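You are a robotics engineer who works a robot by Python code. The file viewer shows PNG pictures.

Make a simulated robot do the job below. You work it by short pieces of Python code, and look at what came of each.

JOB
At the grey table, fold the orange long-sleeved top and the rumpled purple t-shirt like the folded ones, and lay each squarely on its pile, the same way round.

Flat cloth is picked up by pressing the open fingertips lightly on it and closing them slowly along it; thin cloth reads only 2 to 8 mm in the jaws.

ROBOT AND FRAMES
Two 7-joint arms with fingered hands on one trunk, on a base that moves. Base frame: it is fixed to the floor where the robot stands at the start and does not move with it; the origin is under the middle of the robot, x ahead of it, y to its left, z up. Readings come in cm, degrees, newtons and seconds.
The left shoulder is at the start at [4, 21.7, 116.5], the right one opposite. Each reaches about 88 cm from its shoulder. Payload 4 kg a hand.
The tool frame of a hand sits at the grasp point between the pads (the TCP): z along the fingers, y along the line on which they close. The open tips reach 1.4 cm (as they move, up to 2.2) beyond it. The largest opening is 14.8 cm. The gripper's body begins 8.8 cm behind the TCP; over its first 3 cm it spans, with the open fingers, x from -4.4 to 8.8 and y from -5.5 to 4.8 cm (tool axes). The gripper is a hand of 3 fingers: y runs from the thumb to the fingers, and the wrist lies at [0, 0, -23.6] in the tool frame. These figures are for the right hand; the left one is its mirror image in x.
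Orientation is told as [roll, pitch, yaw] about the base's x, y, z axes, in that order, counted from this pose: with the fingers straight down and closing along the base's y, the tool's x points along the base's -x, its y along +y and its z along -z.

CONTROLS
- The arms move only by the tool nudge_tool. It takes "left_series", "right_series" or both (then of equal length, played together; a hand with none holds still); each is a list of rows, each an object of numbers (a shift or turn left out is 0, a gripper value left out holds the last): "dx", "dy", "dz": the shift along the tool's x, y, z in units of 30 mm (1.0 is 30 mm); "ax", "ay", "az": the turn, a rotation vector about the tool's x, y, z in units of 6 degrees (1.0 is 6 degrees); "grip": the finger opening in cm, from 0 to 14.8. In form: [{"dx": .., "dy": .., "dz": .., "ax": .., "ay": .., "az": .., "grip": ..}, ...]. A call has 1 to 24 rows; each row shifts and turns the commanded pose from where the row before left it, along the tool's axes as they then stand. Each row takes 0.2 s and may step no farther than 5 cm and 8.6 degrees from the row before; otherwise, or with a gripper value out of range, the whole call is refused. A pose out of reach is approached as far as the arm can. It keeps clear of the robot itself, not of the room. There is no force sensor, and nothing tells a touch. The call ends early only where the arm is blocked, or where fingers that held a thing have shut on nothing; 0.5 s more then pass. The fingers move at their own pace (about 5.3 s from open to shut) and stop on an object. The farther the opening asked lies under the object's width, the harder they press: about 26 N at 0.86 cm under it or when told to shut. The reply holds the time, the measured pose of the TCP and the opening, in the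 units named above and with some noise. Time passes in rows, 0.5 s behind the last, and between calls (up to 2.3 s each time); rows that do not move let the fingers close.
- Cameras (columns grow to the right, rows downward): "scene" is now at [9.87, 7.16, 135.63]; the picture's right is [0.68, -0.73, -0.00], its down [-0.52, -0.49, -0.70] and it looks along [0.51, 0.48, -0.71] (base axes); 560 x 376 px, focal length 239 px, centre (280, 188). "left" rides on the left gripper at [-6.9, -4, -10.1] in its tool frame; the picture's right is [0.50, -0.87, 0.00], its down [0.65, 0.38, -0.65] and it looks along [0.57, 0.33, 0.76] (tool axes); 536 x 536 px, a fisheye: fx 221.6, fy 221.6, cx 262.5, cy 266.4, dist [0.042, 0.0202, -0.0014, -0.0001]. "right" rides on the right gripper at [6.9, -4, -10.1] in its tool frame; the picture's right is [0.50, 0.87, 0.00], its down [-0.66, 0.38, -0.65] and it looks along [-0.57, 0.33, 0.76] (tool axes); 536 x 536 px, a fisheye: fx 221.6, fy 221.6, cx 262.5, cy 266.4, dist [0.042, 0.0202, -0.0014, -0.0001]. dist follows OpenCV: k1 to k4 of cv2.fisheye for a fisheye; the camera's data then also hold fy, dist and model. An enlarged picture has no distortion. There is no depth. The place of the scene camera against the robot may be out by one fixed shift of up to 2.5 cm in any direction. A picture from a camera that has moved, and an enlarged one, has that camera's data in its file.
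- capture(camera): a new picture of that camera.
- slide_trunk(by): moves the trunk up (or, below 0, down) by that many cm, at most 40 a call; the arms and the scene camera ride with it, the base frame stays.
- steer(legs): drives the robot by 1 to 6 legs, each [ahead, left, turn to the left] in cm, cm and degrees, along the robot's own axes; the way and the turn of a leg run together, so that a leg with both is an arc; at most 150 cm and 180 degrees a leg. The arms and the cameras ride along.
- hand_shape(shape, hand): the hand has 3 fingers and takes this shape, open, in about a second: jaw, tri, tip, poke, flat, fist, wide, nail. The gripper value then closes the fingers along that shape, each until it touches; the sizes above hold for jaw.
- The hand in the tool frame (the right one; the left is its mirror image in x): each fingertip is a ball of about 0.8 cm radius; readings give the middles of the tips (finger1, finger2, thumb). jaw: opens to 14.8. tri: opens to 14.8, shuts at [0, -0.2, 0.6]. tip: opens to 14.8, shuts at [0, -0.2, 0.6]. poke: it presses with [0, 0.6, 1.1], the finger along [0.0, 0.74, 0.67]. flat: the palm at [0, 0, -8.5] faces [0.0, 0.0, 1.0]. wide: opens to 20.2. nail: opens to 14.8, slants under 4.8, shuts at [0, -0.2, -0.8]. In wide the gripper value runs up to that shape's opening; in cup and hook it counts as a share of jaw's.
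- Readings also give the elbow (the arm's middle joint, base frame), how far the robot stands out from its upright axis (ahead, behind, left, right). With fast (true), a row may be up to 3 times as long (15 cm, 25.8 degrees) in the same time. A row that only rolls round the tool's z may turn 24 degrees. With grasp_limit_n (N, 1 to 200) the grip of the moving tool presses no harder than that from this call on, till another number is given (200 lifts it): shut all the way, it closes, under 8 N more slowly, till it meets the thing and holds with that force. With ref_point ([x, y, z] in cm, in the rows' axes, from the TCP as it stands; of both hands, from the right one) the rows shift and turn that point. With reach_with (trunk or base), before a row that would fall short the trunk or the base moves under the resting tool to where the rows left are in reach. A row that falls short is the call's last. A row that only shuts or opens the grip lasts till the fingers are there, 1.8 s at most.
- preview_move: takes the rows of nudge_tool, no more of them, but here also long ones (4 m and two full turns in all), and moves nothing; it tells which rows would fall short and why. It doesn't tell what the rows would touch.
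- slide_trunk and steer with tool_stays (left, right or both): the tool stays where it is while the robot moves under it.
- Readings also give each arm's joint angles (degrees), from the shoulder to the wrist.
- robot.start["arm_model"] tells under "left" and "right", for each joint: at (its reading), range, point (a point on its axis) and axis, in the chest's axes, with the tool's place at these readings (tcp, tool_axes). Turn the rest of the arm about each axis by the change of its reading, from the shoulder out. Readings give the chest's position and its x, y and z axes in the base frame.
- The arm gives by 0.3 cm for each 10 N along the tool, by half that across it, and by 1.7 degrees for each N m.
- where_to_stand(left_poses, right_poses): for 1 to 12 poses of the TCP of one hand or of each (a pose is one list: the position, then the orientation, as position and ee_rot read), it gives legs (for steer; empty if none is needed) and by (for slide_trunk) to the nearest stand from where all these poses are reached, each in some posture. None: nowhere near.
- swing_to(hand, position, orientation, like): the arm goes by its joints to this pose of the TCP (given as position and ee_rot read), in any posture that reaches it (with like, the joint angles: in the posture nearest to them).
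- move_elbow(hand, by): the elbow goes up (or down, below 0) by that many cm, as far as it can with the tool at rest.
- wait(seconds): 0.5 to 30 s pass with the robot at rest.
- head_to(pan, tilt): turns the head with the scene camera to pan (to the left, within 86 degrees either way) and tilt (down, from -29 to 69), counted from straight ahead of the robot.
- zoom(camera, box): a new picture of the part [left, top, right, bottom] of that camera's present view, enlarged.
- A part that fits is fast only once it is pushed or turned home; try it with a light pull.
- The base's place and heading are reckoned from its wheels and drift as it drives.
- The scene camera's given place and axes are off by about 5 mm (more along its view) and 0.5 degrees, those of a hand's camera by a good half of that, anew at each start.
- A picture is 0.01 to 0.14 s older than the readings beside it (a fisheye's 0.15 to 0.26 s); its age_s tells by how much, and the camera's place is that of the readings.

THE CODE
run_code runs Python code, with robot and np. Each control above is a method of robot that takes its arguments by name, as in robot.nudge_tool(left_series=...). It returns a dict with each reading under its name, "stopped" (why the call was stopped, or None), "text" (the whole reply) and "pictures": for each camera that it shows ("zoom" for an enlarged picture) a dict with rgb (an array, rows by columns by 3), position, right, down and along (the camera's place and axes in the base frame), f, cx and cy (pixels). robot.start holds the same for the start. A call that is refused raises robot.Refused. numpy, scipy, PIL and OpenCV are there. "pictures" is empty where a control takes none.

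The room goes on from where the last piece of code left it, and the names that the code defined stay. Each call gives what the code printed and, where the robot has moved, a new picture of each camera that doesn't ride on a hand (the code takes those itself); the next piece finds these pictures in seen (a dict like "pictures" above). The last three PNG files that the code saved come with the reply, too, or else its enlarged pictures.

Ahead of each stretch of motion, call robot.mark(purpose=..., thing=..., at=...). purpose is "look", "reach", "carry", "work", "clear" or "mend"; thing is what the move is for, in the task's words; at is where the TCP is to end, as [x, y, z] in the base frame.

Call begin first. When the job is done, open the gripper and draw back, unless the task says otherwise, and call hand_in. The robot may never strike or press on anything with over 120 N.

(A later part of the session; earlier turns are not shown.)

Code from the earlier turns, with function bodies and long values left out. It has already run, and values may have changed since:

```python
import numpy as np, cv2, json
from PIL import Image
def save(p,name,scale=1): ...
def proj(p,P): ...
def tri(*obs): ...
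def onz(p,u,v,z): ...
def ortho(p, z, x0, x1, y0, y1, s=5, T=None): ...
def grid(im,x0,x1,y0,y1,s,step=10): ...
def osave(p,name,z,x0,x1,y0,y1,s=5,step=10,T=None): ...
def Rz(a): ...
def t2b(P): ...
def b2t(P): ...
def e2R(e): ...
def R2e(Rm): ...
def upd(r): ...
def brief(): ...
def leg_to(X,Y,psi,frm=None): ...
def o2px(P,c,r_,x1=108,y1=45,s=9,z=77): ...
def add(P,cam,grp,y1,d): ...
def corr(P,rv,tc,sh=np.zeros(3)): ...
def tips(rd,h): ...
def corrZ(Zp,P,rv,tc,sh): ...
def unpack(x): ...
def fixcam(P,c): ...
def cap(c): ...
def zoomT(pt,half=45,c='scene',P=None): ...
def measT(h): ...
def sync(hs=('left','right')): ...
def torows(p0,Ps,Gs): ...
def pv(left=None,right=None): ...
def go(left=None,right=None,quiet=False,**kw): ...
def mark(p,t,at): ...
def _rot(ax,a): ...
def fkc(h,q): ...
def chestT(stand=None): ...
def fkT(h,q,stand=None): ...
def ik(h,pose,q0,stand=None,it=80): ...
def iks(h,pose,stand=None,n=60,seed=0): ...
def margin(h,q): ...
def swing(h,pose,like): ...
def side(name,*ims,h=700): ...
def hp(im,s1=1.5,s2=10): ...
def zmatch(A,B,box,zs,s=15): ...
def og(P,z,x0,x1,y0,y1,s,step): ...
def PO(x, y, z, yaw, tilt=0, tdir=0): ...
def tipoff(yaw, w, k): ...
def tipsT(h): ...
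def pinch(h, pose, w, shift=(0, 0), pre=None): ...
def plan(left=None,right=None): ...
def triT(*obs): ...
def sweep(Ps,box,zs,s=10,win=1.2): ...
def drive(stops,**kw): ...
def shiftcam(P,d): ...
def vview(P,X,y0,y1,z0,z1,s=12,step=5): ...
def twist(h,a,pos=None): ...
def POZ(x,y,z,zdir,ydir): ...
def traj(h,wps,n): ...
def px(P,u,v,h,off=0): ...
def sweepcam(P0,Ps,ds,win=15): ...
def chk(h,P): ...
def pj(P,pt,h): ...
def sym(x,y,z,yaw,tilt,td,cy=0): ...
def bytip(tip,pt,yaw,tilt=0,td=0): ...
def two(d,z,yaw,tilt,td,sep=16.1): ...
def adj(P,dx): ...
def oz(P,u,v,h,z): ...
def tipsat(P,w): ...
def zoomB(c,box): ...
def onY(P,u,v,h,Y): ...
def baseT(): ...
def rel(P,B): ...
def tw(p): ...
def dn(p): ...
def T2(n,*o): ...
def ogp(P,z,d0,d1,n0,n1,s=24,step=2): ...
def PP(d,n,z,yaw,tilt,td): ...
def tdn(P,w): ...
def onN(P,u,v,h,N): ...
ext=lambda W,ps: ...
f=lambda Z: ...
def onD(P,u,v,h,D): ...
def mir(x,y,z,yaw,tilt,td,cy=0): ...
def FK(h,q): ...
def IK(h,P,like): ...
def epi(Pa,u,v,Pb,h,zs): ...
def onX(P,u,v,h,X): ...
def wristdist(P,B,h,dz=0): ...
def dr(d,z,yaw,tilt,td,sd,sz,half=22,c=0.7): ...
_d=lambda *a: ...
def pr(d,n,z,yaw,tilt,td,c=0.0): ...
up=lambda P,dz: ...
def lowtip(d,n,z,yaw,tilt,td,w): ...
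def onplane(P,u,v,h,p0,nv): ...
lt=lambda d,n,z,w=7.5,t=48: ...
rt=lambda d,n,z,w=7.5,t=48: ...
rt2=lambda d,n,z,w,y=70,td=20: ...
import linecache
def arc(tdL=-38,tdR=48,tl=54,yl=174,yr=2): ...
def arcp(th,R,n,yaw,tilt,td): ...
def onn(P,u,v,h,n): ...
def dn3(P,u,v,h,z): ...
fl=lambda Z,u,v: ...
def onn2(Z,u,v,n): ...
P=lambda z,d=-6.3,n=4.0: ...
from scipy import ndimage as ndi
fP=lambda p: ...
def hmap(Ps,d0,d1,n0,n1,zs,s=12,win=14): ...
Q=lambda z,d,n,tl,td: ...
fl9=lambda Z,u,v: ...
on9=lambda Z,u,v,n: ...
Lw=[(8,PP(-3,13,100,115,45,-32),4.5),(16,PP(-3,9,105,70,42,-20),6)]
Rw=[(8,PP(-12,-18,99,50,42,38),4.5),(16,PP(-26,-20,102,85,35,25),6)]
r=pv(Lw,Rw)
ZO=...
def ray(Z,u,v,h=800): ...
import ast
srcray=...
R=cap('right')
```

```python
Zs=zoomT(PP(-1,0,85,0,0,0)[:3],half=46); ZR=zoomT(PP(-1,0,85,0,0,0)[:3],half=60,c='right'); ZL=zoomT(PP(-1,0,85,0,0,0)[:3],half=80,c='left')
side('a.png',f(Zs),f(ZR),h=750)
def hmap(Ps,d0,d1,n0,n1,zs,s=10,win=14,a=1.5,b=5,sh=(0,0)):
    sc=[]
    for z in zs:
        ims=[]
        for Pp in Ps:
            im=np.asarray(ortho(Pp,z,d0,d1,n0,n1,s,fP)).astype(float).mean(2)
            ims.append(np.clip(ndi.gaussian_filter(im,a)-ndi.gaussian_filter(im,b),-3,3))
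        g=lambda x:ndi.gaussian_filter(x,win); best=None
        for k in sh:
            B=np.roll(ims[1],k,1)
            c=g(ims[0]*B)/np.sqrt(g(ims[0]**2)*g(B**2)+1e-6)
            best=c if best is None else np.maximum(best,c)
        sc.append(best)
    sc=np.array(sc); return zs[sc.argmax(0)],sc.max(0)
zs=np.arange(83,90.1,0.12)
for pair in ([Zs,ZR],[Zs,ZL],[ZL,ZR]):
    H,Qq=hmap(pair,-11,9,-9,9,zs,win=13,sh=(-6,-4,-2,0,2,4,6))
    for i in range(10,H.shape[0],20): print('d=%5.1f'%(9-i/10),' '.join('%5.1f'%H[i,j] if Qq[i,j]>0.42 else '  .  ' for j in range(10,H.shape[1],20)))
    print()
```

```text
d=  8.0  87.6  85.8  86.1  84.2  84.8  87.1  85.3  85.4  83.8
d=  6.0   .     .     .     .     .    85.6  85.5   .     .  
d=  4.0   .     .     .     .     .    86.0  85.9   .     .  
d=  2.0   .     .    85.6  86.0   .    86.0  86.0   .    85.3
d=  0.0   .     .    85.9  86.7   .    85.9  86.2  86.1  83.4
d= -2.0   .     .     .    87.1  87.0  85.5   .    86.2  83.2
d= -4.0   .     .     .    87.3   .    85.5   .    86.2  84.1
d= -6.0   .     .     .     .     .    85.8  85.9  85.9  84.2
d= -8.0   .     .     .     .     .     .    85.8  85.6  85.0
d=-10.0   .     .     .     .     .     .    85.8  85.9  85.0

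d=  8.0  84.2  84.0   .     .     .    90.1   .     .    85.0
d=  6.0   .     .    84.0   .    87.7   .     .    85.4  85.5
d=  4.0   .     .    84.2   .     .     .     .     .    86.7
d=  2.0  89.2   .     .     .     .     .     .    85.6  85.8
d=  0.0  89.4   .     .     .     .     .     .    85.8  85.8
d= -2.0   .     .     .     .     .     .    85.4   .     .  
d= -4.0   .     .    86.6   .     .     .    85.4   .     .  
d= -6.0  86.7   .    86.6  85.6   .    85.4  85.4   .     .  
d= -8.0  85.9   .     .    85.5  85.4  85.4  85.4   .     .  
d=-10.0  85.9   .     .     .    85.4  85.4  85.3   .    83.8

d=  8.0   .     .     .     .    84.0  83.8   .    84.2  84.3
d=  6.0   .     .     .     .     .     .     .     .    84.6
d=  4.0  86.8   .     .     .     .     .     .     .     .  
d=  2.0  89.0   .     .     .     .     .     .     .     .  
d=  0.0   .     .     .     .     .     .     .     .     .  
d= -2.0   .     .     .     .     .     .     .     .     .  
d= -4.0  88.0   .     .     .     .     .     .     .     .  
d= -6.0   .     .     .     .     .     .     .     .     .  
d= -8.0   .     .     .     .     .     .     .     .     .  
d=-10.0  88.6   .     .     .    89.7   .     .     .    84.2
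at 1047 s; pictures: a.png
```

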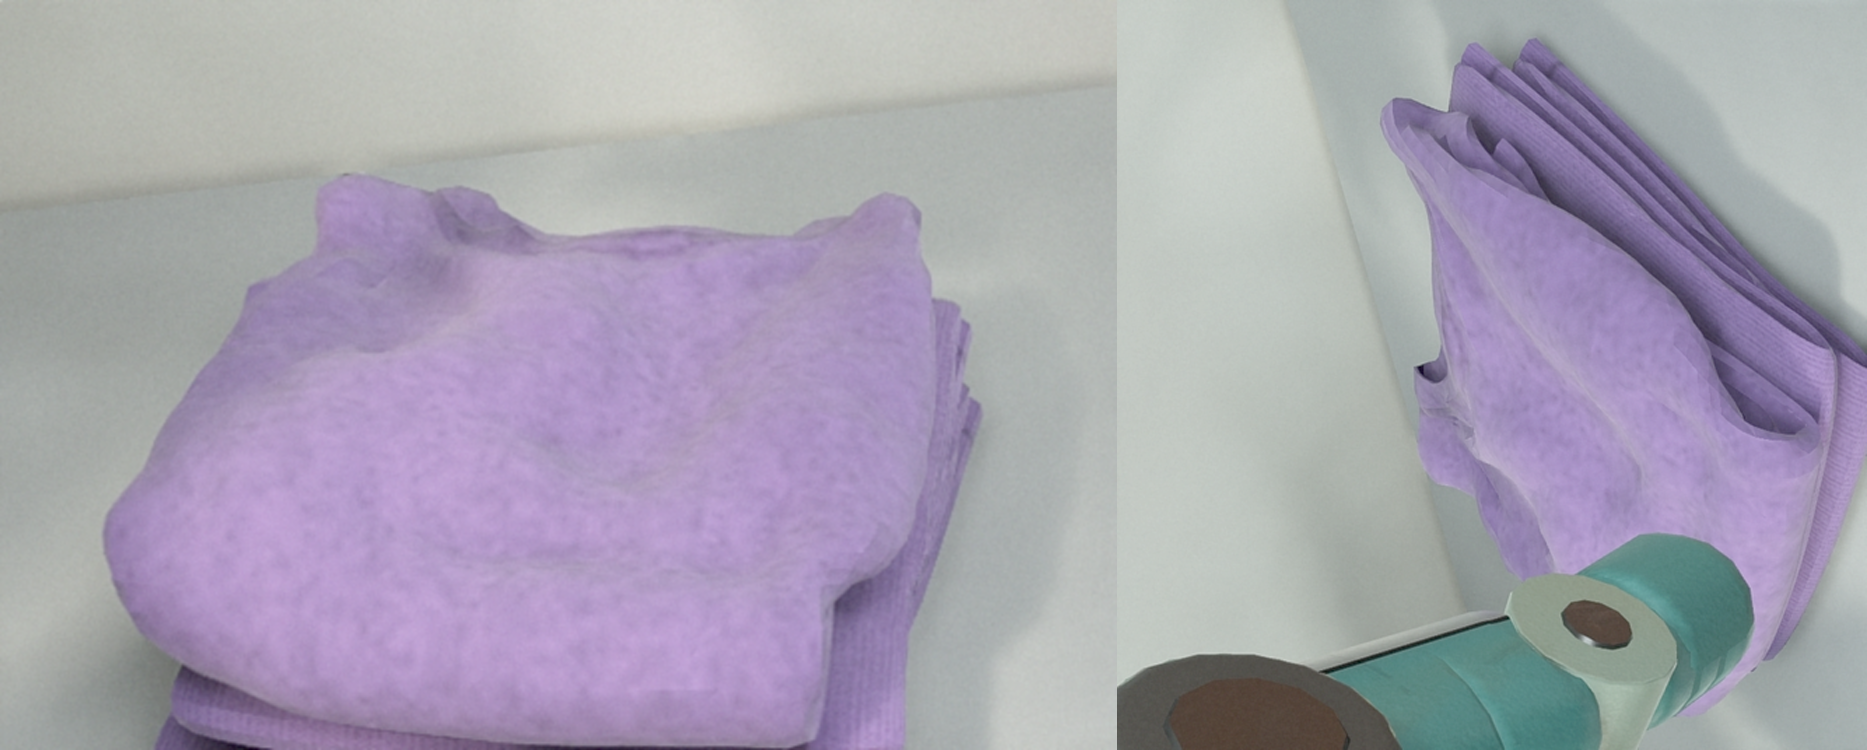

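```python
Lw=[(12,PP(-28,14,104,70,32,-20),10)]
Rw=[(12,PP(-28,-20,102,85,35,25),10)]
r=pv(Lw,Rw)
if 'every row' in r['text']:
    mark('clear','purple t-shirt',Lw[-1][1]); go(Lw,Rw)
    S0=cap('scene'); Zs=zoomT(PP(-1,0,84,0,0,0)[:3],half=55); ZO=zoomT([91,-65,83],half=55)
    side('a.png',f(S0),h=800); side('b.png',f(Zs),f(ZO),h=600)
```

```text
left max step 3.2 max turn 1.2
right max step 0.2 max turn 0.0
every row is in reach
left fingertips at the last pose, as now bent (base frame): [[36.9, 87.5, 102.4], [35.4, 81.3, 102.4], [40.8, 83.3, 105.4]]
right fingertips at the last pose, as now bent (base frame): [[39.7, 47.7, 99.4], [39.1, 53.9, 101.3], [44.3, 50.4, 103.2]]
left T [ 68.89  61.04 103.93] [-32.1  -0.1  51.7] w 9.86 q [113.5, 62.4, -77.9, 117.8, -115.1, 104.5, 0.6] elb [ 50.  92. 112.]
right T [ 57.96  29.04 101.82] [-31.5 -16.5  70.8] w 9.96 q [138.4, 31.7, -108.6, 130.0, -109.5, 74.6, 89.7] elb [ 34.   2. 127.]
t 1050.1 base T [16.6 45.6] -12.8 chest z 103.62 stopped None
left err [ 0.03 -0.1  -0.07 -0.1  -0.1   0.2 ] tips [[-4.89, 2.77, 0.59], [4.93, 2.86, 0.54], [0.05, -5.82, 0.52]]
right err [-0.1   0.14 -0.18 -0.27  0.17 -0.39] tips [[4.99, 2.92, 0.6], [-4.99, 2.87, 0.59], [0.08, -5.85, 0.58]]
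at 1050 s; pictures: scene, a.png, b.png
```

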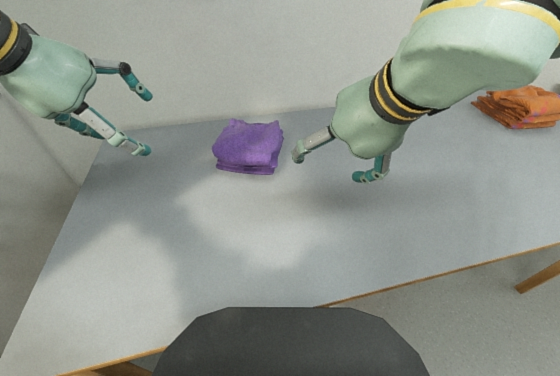

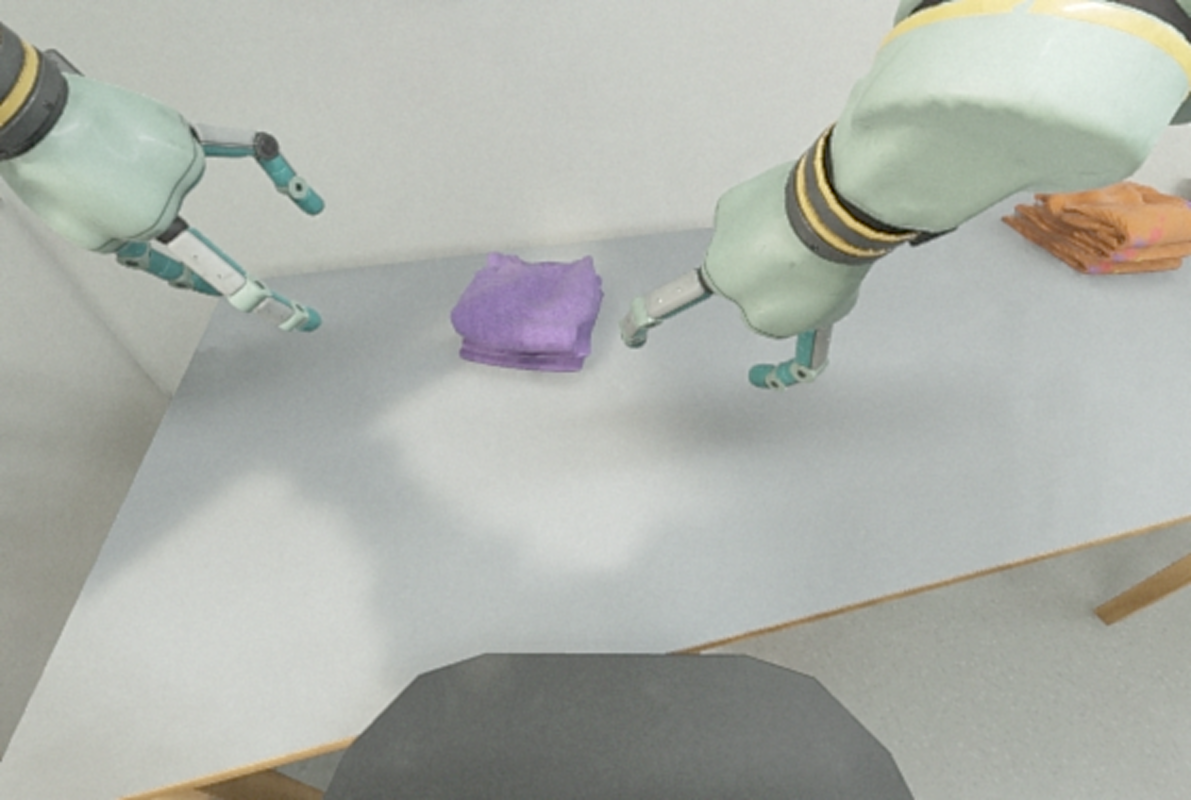

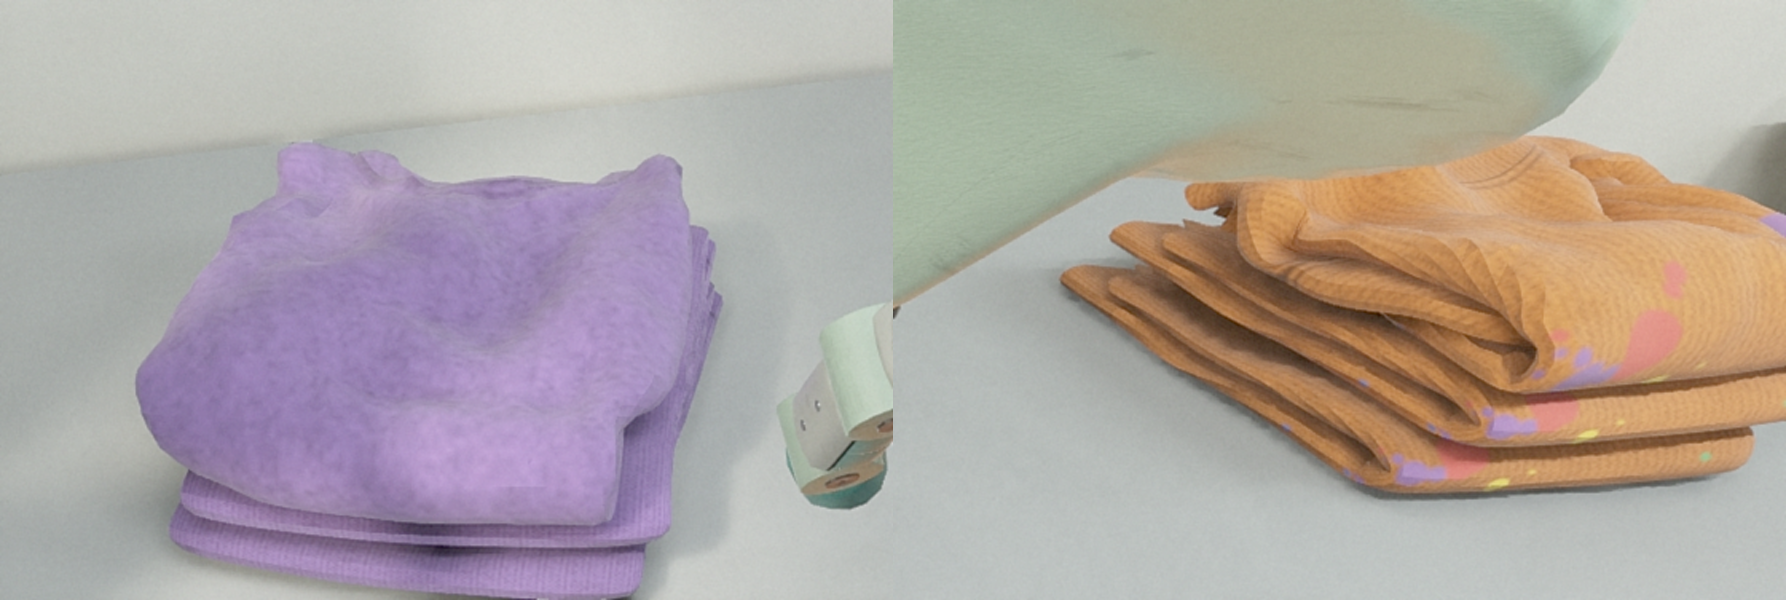

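Request:
hand_in()

```text
Handed in.
```

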